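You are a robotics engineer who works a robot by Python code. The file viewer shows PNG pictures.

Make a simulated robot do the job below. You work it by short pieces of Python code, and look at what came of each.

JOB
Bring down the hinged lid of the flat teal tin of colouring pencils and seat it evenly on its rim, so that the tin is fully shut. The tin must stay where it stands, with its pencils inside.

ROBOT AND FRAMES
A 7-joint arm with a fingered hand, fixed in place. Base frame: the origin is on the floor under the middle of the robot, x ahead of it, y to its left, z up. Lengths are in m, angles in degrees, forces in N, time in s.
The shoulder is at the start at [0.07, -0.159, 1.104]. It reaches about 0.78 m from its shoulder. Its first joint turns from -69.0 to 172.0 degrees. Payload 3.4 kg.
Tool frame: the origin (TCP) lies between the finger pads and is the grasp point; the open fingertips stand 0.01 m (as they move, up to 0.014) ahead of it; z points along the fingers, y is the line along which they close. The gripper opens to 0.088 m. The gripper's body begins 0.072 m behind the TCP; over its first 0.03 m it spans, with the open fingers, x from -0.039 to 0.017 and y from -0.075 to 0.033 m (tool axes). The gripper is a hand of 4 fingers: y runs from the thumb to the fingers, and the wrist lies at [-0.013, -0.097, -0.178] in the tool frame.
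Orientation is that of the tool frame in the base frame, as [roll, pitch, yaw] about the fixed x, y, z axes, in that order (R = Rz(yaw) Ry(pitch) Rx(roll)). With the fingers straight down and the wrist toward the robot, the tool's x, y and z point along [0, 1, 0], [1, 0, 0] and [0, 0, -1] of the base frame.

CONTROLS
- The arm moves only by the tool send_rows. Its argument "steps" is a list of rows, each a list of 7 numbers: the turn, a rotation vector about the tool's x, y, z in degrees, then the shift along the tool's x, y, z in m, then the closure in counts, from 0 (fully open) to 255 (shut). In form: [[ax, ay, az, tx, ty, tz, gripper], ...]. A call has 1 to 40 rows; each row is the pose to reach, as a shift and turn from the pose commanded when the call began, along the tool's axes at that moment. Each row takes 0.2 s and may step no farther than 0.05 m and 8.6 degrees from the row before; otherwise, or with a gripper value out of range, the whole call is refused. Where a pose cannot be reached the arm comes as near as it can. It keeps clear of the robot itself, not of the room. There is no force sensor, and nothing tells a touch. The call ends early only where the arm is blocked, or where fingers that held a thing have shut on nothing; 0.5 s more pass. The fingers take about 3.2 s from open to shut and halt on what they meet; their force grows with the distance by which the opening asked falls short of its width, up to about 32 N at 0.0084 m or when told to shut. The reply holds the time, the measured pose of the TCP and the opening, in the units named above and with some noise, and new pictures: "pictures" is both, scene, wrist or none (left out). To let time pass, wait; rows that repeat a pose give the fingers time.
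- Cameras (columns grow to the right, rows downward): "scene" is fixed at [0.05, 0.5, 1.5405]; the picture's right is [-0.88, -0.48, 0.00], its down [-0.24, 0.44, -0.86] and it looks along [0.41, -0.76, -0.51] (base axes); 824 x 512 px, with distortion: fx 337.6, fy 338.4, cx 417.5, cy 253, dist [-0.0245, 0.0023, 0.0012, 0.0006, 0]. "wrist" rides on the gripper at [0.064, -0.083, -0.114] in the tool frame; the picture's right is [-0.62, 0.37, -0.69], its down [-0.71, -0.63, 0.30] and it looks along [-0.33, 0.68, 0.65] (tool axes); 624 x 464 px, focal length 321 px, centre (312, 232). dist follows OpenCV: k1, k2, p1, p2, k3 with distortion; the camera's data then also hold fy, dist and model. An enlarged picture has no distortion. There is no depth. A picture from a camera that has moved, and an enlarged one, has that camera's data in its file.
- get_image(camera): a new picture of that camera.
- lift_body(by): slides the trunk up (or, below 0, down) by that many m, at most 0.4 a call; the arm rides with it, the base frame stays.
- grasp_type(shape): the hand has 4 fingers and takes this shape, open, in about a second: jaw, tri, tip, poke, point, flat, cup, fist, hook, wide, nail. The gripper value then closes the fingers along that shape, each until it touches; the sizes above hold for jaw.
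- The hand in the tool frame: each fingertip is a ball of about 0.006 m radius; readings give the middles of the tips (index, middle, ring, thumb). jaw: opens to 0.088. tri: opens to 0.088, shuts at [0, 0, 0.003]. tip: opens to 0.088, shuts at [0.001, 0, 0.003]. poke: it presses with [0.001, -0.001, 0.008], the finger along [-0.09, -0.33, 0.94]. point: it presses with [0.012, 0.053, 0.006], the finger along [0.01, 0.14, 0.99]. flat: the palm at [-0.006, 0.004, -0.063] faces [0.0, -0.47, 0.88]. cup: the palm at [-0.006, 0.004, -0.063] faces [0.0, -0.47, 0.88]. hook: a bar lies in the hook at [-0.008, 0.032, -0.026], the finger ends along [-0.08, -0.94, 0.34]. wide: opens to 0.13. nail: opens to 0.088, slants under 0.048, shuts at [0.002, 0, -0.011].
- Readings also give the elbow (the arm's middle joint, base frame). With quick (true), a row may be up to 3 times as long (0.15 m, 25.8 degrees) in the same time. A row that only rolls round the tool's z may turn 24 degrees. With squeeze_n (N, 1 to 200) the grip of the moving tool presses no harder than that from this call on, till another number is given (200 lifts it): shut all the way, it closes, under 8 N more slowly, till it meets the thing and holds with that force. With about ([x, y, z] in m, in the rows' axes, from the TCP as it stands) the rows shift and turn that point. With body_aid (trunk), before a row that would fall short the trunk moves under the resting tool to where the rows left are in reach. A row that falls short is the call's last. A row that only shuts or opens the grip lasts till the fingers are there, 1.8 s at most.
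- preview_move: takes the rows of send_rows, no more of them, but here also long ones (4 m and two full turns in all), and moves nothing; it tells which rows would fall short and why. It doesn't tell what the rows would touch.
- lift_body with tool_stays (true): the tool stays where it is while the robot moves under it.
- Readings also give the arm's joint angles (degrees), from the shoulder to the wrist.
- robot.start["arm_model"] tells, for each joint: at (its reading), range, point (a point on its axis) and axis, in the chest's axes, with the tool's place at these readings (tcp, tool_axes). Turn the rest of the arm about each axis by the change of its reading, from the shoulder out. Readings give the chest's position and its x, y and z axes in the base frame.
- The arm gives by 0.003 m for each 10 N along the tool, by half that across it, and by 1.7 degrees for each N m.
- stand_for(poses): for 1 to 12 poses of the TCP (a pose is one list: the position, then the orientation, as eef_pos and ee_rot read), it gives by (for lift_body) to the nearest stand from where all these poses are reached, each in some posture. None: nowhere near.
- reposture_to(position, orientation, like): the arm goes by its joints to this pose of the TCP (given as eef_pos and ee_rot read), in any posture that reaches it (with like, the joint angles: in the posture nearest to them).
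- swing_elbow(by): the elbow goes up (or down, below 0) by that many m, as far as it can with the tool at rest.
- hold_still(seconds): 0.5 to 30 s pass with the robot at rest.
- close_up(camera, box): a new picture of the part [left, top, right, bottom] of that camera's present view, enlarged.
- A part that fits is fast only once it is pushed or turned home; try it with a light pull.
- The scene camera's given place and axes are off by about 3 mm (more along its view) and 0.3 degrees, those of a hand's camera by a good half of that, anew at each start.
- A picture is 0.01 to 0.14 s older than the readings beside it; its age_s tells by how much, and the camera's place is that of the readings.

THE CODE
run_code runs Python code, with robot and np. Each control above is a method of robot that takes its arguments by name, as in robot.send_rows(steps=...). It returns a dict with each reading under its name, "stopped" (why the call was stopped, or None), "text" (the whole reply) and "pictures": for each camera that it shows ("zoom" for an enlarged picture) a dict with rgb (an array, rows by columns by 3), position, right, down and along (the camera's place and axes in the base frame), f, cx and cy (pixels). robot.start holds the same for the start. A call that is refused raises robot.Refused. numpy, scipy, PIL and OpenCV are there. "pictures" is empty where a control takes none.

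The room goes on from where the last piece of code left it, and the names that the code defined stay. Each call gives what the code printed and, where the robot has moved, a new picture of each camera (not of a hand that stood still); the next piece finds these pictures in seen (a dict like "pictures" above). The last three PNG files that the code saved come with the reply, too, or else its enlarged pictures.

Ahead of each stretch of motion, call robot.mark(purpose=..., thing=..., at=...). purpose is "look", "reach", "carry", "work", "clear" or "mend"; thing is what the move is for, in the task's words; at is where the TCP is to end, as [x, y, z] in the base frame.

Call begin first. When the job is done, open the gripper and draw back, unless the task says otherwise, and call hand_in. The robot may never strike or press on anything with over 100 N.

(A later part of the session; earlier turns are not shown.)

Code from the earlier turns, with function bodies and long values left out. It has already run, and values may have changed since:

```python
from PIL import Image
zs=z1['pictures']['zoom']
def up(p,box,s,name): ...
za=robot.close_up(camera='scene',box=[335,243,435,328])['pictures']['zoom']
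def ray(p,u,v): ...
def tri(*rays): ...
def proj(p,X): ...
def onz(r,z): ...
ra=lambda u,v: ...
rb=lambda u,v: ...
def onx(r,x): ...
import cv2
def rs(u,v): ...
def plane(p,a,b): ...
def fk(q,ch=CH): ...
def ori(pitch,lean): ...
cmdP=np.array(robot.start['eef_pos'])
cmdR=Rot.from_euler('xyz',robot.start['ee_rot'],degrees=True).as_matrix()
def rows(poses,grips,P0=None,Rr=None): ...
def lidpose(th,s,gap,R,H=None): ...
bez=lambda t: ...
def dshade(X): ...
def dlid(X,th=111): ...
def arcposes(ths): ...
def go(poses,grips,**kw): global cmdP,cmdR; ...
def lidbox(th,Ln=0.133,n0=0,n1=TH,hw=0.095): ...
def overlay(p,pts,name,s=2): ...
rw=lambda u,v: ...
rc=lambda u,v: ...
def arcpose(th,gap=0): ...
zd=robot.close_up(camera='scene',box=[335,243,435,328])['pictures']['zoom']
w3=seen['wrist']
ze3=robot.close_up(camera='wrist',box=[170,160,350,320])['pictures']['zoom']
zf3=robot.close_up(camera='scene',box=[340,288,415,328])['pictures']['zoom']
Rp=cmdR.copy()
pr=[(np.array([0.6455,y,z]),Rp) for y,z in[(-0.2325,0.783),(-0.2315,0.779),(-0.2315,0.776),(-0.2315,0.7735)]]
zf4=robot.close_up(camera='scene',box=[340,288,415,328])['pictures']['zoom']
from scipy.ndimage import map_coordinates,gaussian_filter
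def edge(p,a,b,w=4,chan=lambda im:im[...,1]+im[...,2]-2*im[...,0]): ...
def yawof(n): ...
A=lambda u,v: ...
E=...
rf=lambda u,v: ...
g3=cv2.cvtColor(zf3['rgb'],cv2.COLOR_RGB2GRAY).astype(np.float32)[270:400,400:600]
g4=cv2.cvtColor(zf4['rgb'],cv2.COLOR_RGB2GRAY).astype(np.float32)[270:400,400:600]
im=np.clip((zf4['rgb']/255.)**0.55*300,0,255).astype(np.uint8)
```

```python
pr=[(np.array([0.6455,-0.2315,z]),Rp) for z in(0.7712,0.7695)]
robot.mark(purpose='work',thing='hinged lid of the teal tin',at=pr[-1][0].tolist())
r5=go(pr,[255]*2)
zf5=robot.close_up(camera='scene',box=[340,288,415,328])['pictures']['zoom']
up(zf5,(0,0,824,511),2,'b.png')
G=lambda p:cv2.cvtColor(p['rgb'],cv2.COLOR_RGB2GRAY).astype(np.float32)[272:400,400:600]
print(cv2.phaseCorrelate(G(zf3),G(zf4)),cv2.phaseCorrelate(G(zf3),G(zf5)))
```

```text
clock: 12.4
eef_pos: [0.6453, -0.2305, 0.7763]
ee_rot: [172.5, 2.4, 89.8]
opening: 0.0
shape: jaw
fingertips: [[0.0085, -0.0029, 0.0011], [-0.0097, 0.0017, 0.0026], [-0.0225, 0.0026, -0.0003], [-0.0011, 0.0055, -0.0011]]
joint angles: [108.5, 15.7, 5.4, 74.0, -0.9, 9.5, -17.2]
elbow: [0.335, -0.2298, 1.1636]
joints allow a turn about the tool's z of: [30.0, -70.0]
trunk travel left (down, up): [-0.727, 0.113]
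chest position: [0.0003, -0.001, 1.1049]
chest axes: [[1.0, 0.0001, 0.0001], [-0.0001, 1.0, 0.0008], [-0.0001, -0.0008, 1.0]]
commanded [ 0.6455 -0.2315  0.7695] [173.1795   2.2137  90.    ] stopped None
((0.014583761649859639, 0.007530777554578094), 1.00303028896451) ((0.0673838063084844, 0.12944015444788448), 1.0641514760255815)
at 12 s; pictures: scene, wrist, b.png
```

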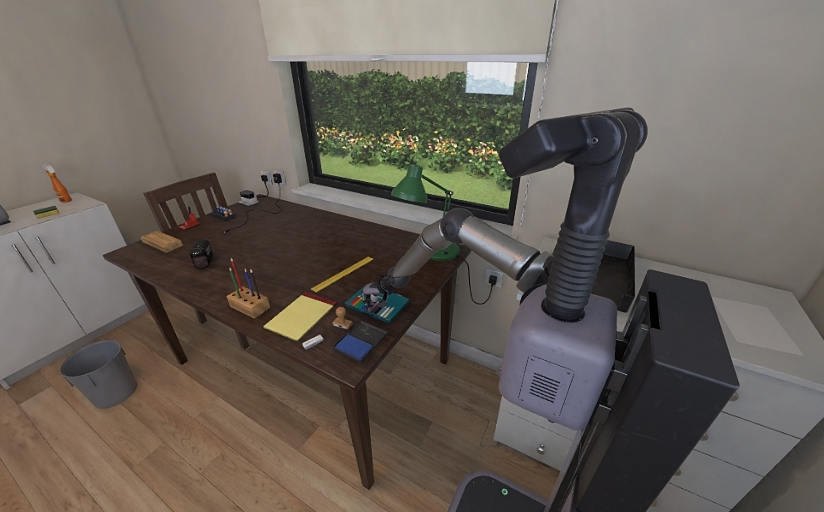

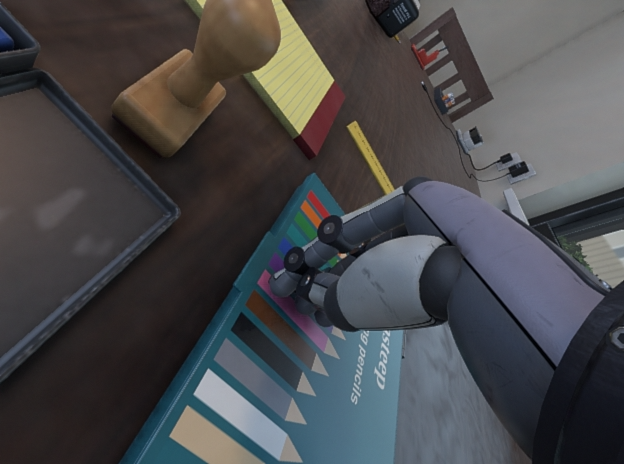

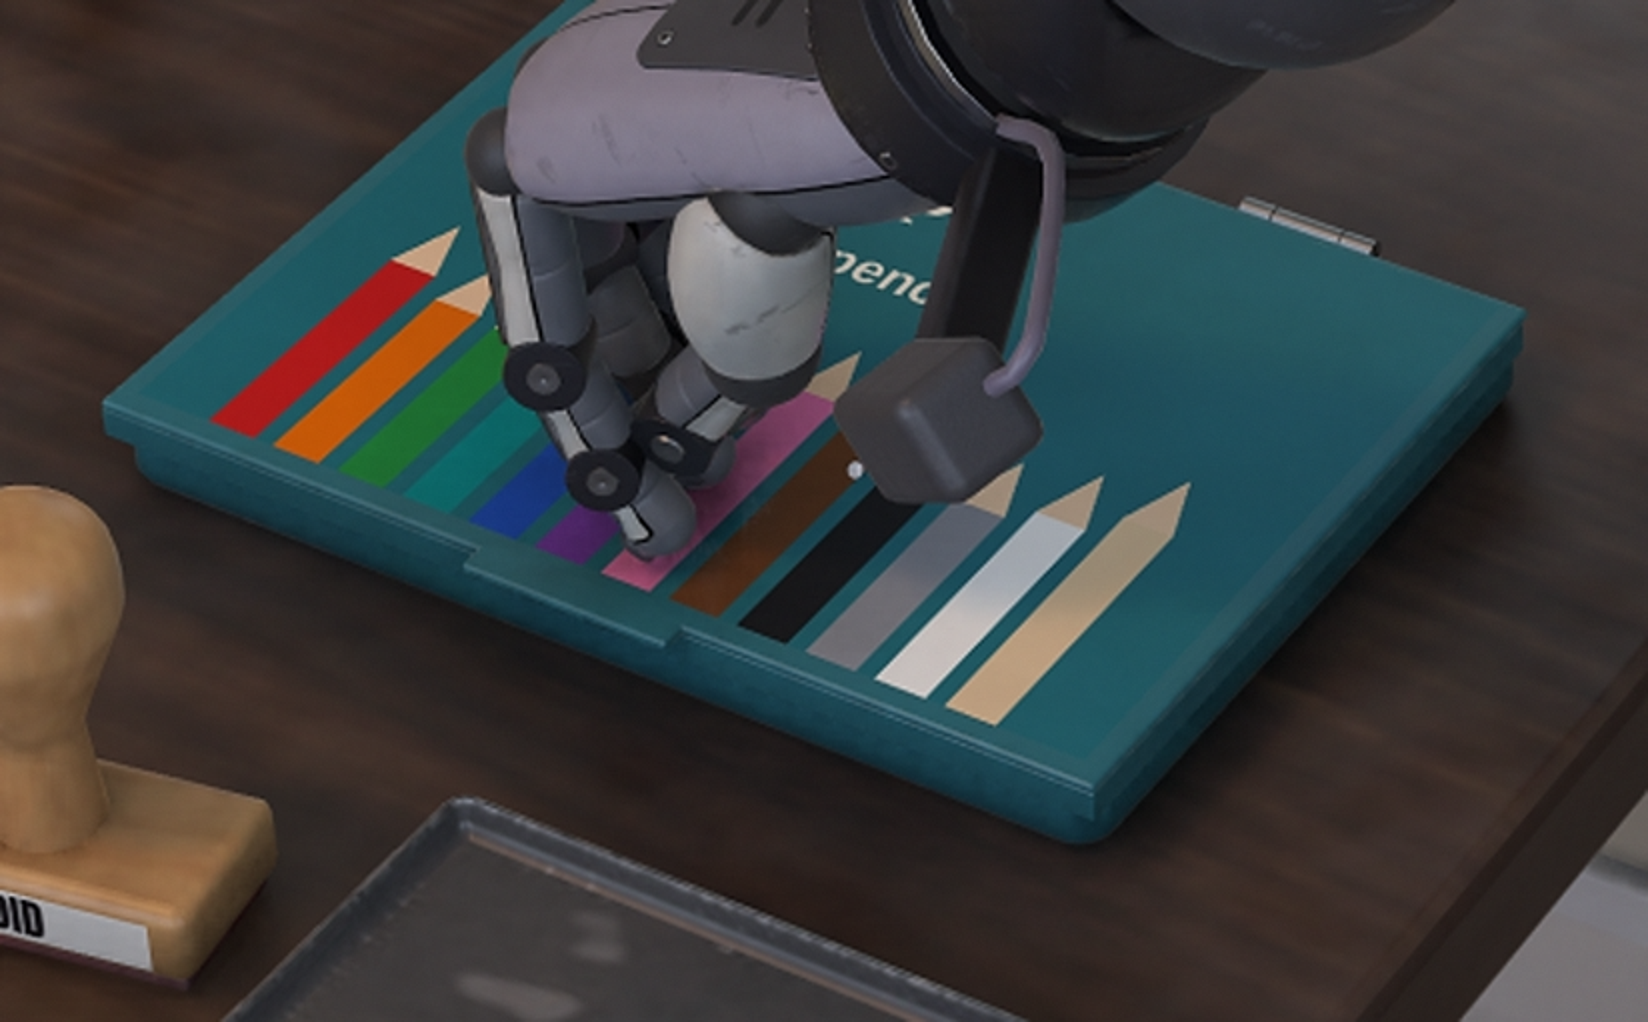

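```python
Pend=np.array([0.55,-0.2,0.94])
B=np.array([cmdP,cmdP+[0,0,0.08],[0.60,-0.215,0.91],Pend])
n=14;ret=[];gg=[]
for i in range(1,n+1):
    ret.append((bez((1-np.cos(np.pi*i/n))/2),Rp));gg.append(int(np.clip(255*(1-(i-2)/(n-2)),0,255)))
pv=robot.preview_move(steps=rows(ret,gg))['text'];assert 'every row is in reach' in pv
robot.mark(purpose='clear',thing='teal tin of colouring pencils',at=Pend.tolist())
r6=go(ret,gg)
zf6=robot.close_up(camera='scene',box=[340,288,415,328])['pictures']['zoom']
up(zf6,(0,0,824,511),2,'b.png')
print(cv2.phaseCorrelate(G(zf5),G(zf6)))
zs6=robot.close_up(camera='scene',box=[320,230,448,350])['pictures']['zoom']
Image.fromarray(np.vstack([zs['rgb'],zs6['rgb']])).save('a.png')
```

```text
clock: 15.6
eef_pos: [0.5493, -0.1994, 0.9409]
ee_rot: [173.0, 2.1, 90.0]
opening: 0.0814
shape: jaw
fingertips: [[0.0051, 0.0487, 0.0017], [-0.01, 0.0499, 0.0034], [-0.023, 0.0493, 0.0003], [0.0005, -0.0499, 0.0001]]
joint angles: [149.1, 8.4, -3.4, 112.9, 3.9, 8.3, -14.4]
elbow: [0.2369, -0.1987, 1.3262]
joints allow a turn about the tool's z of: [20.0, -190.0]
trunk travel left (down, up): [-0.727, 0.113]
chest position: [0.0005, -0.0009, 1.104]
chest axes: [[1.0, 0.0, -0.0006], [0.0, 1.0, 0.001], [0.0006, -0.001, 1.0]]
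commanded [ 0.55 -0.2   0.94] [173.1795   2.2137  90.    ] stopped None
((-0.026045351823910323, -0.08008999454813193), 1.029369535446167)
at 16 s; pictures: scene, wrist, b.png, a.png
```

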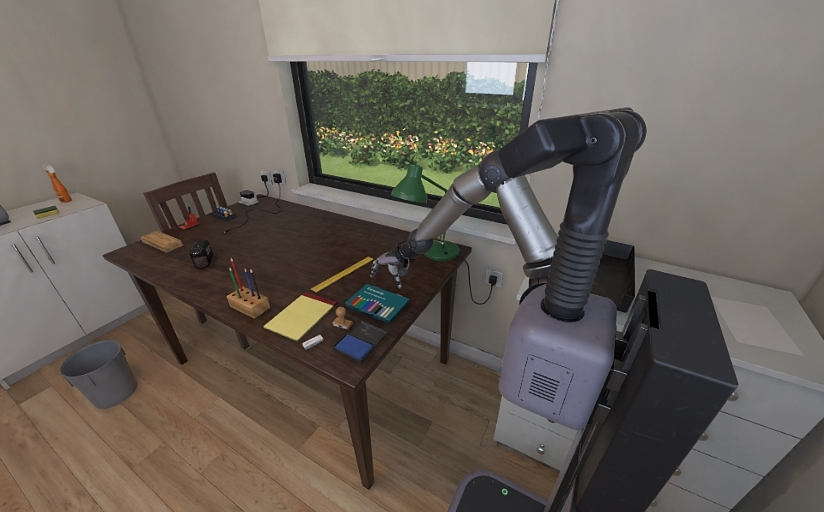

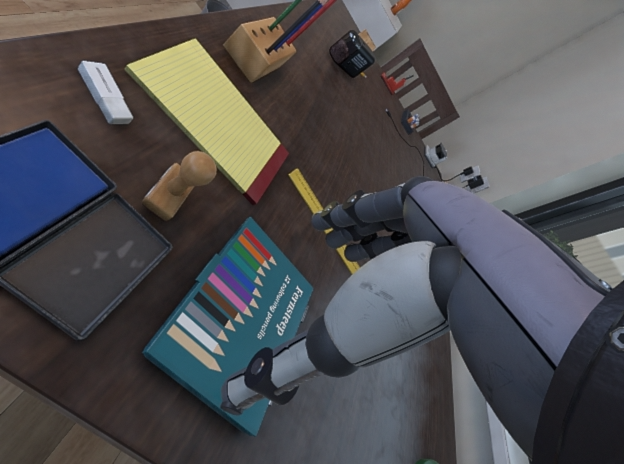

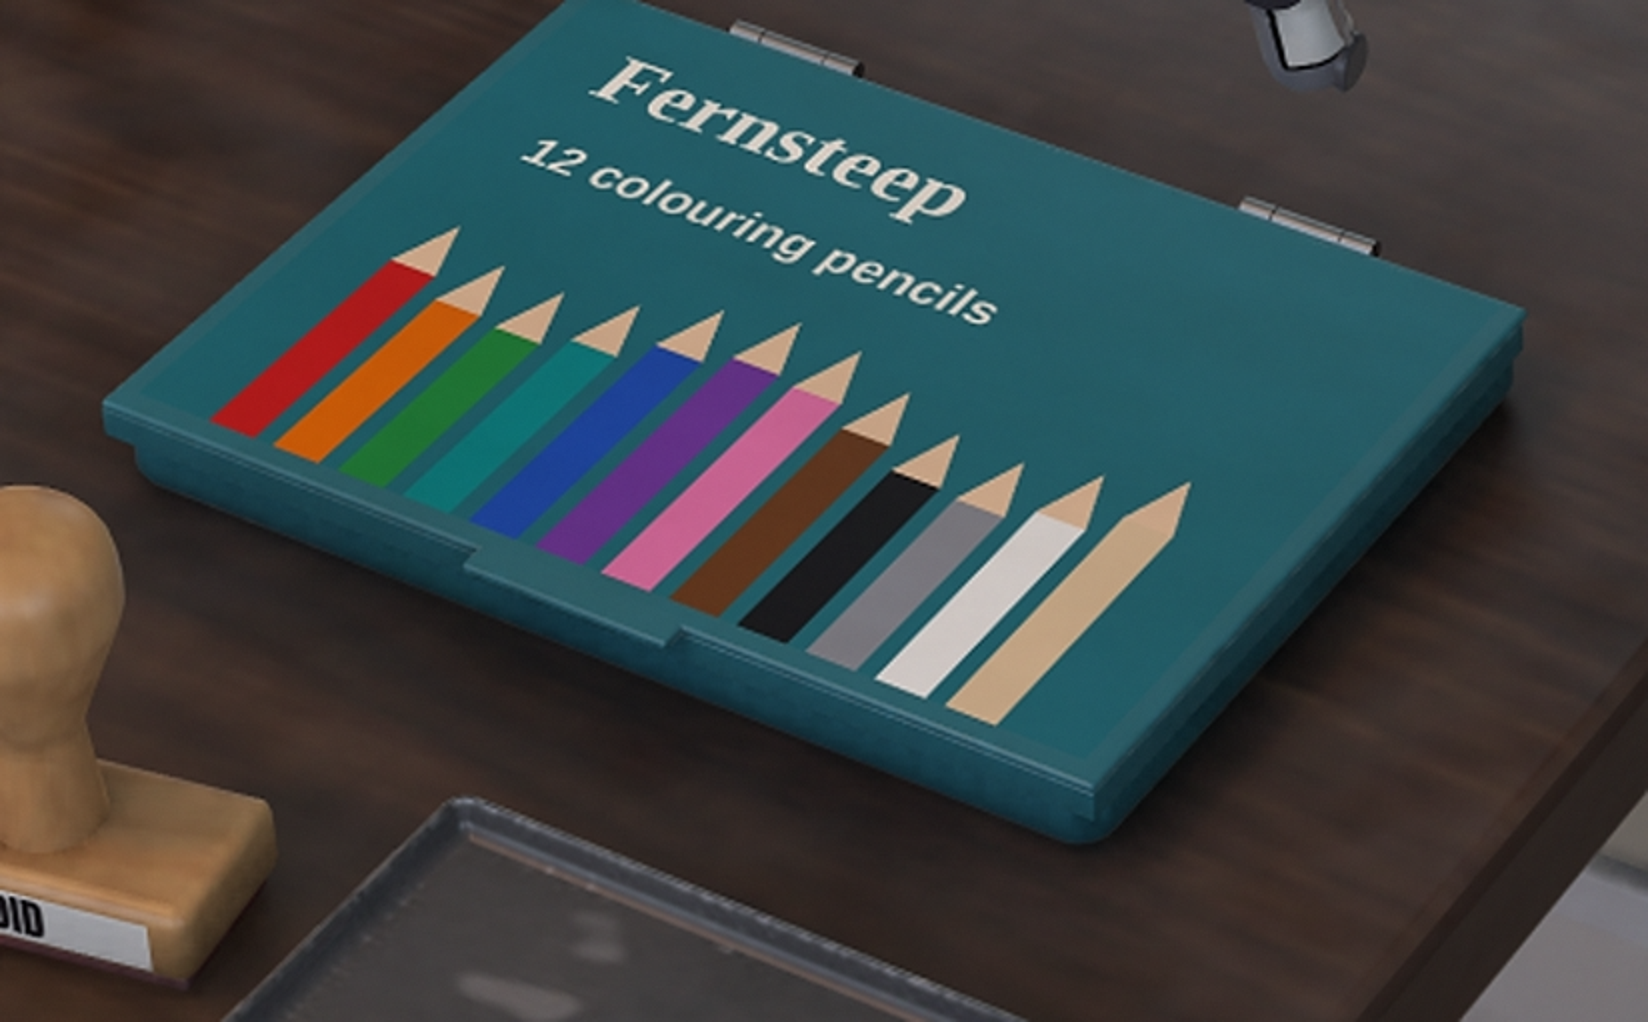

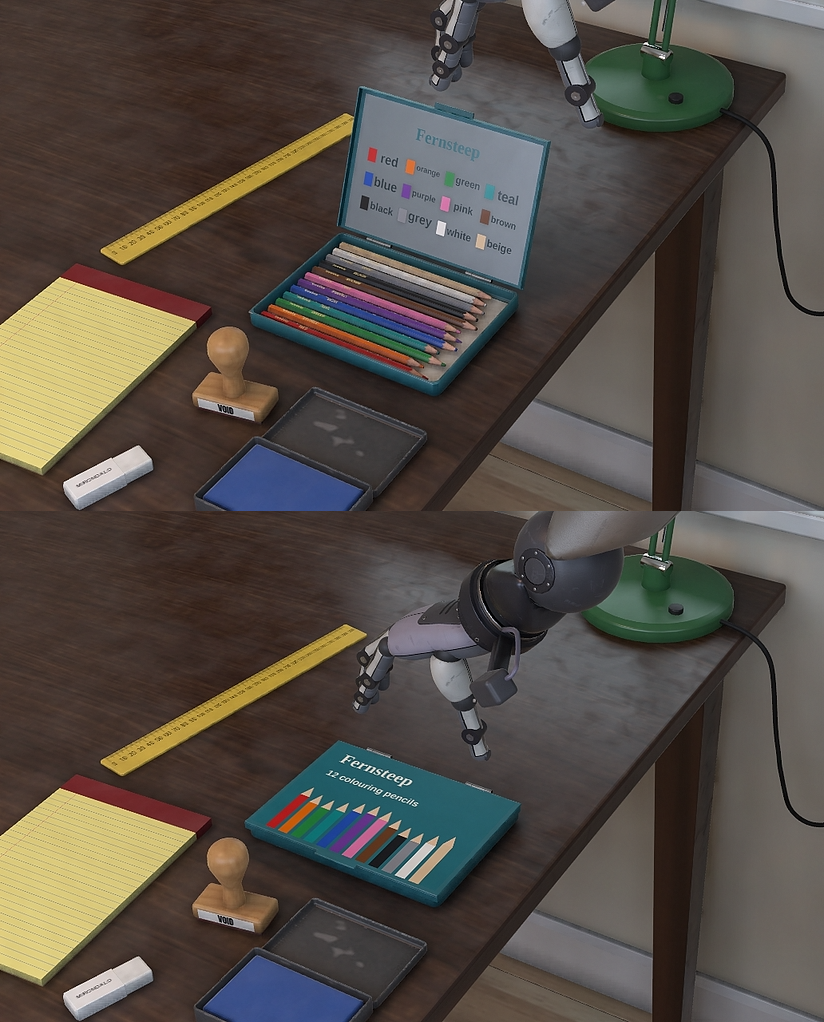

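Request:
hand_in()

```text
Handed in.
```

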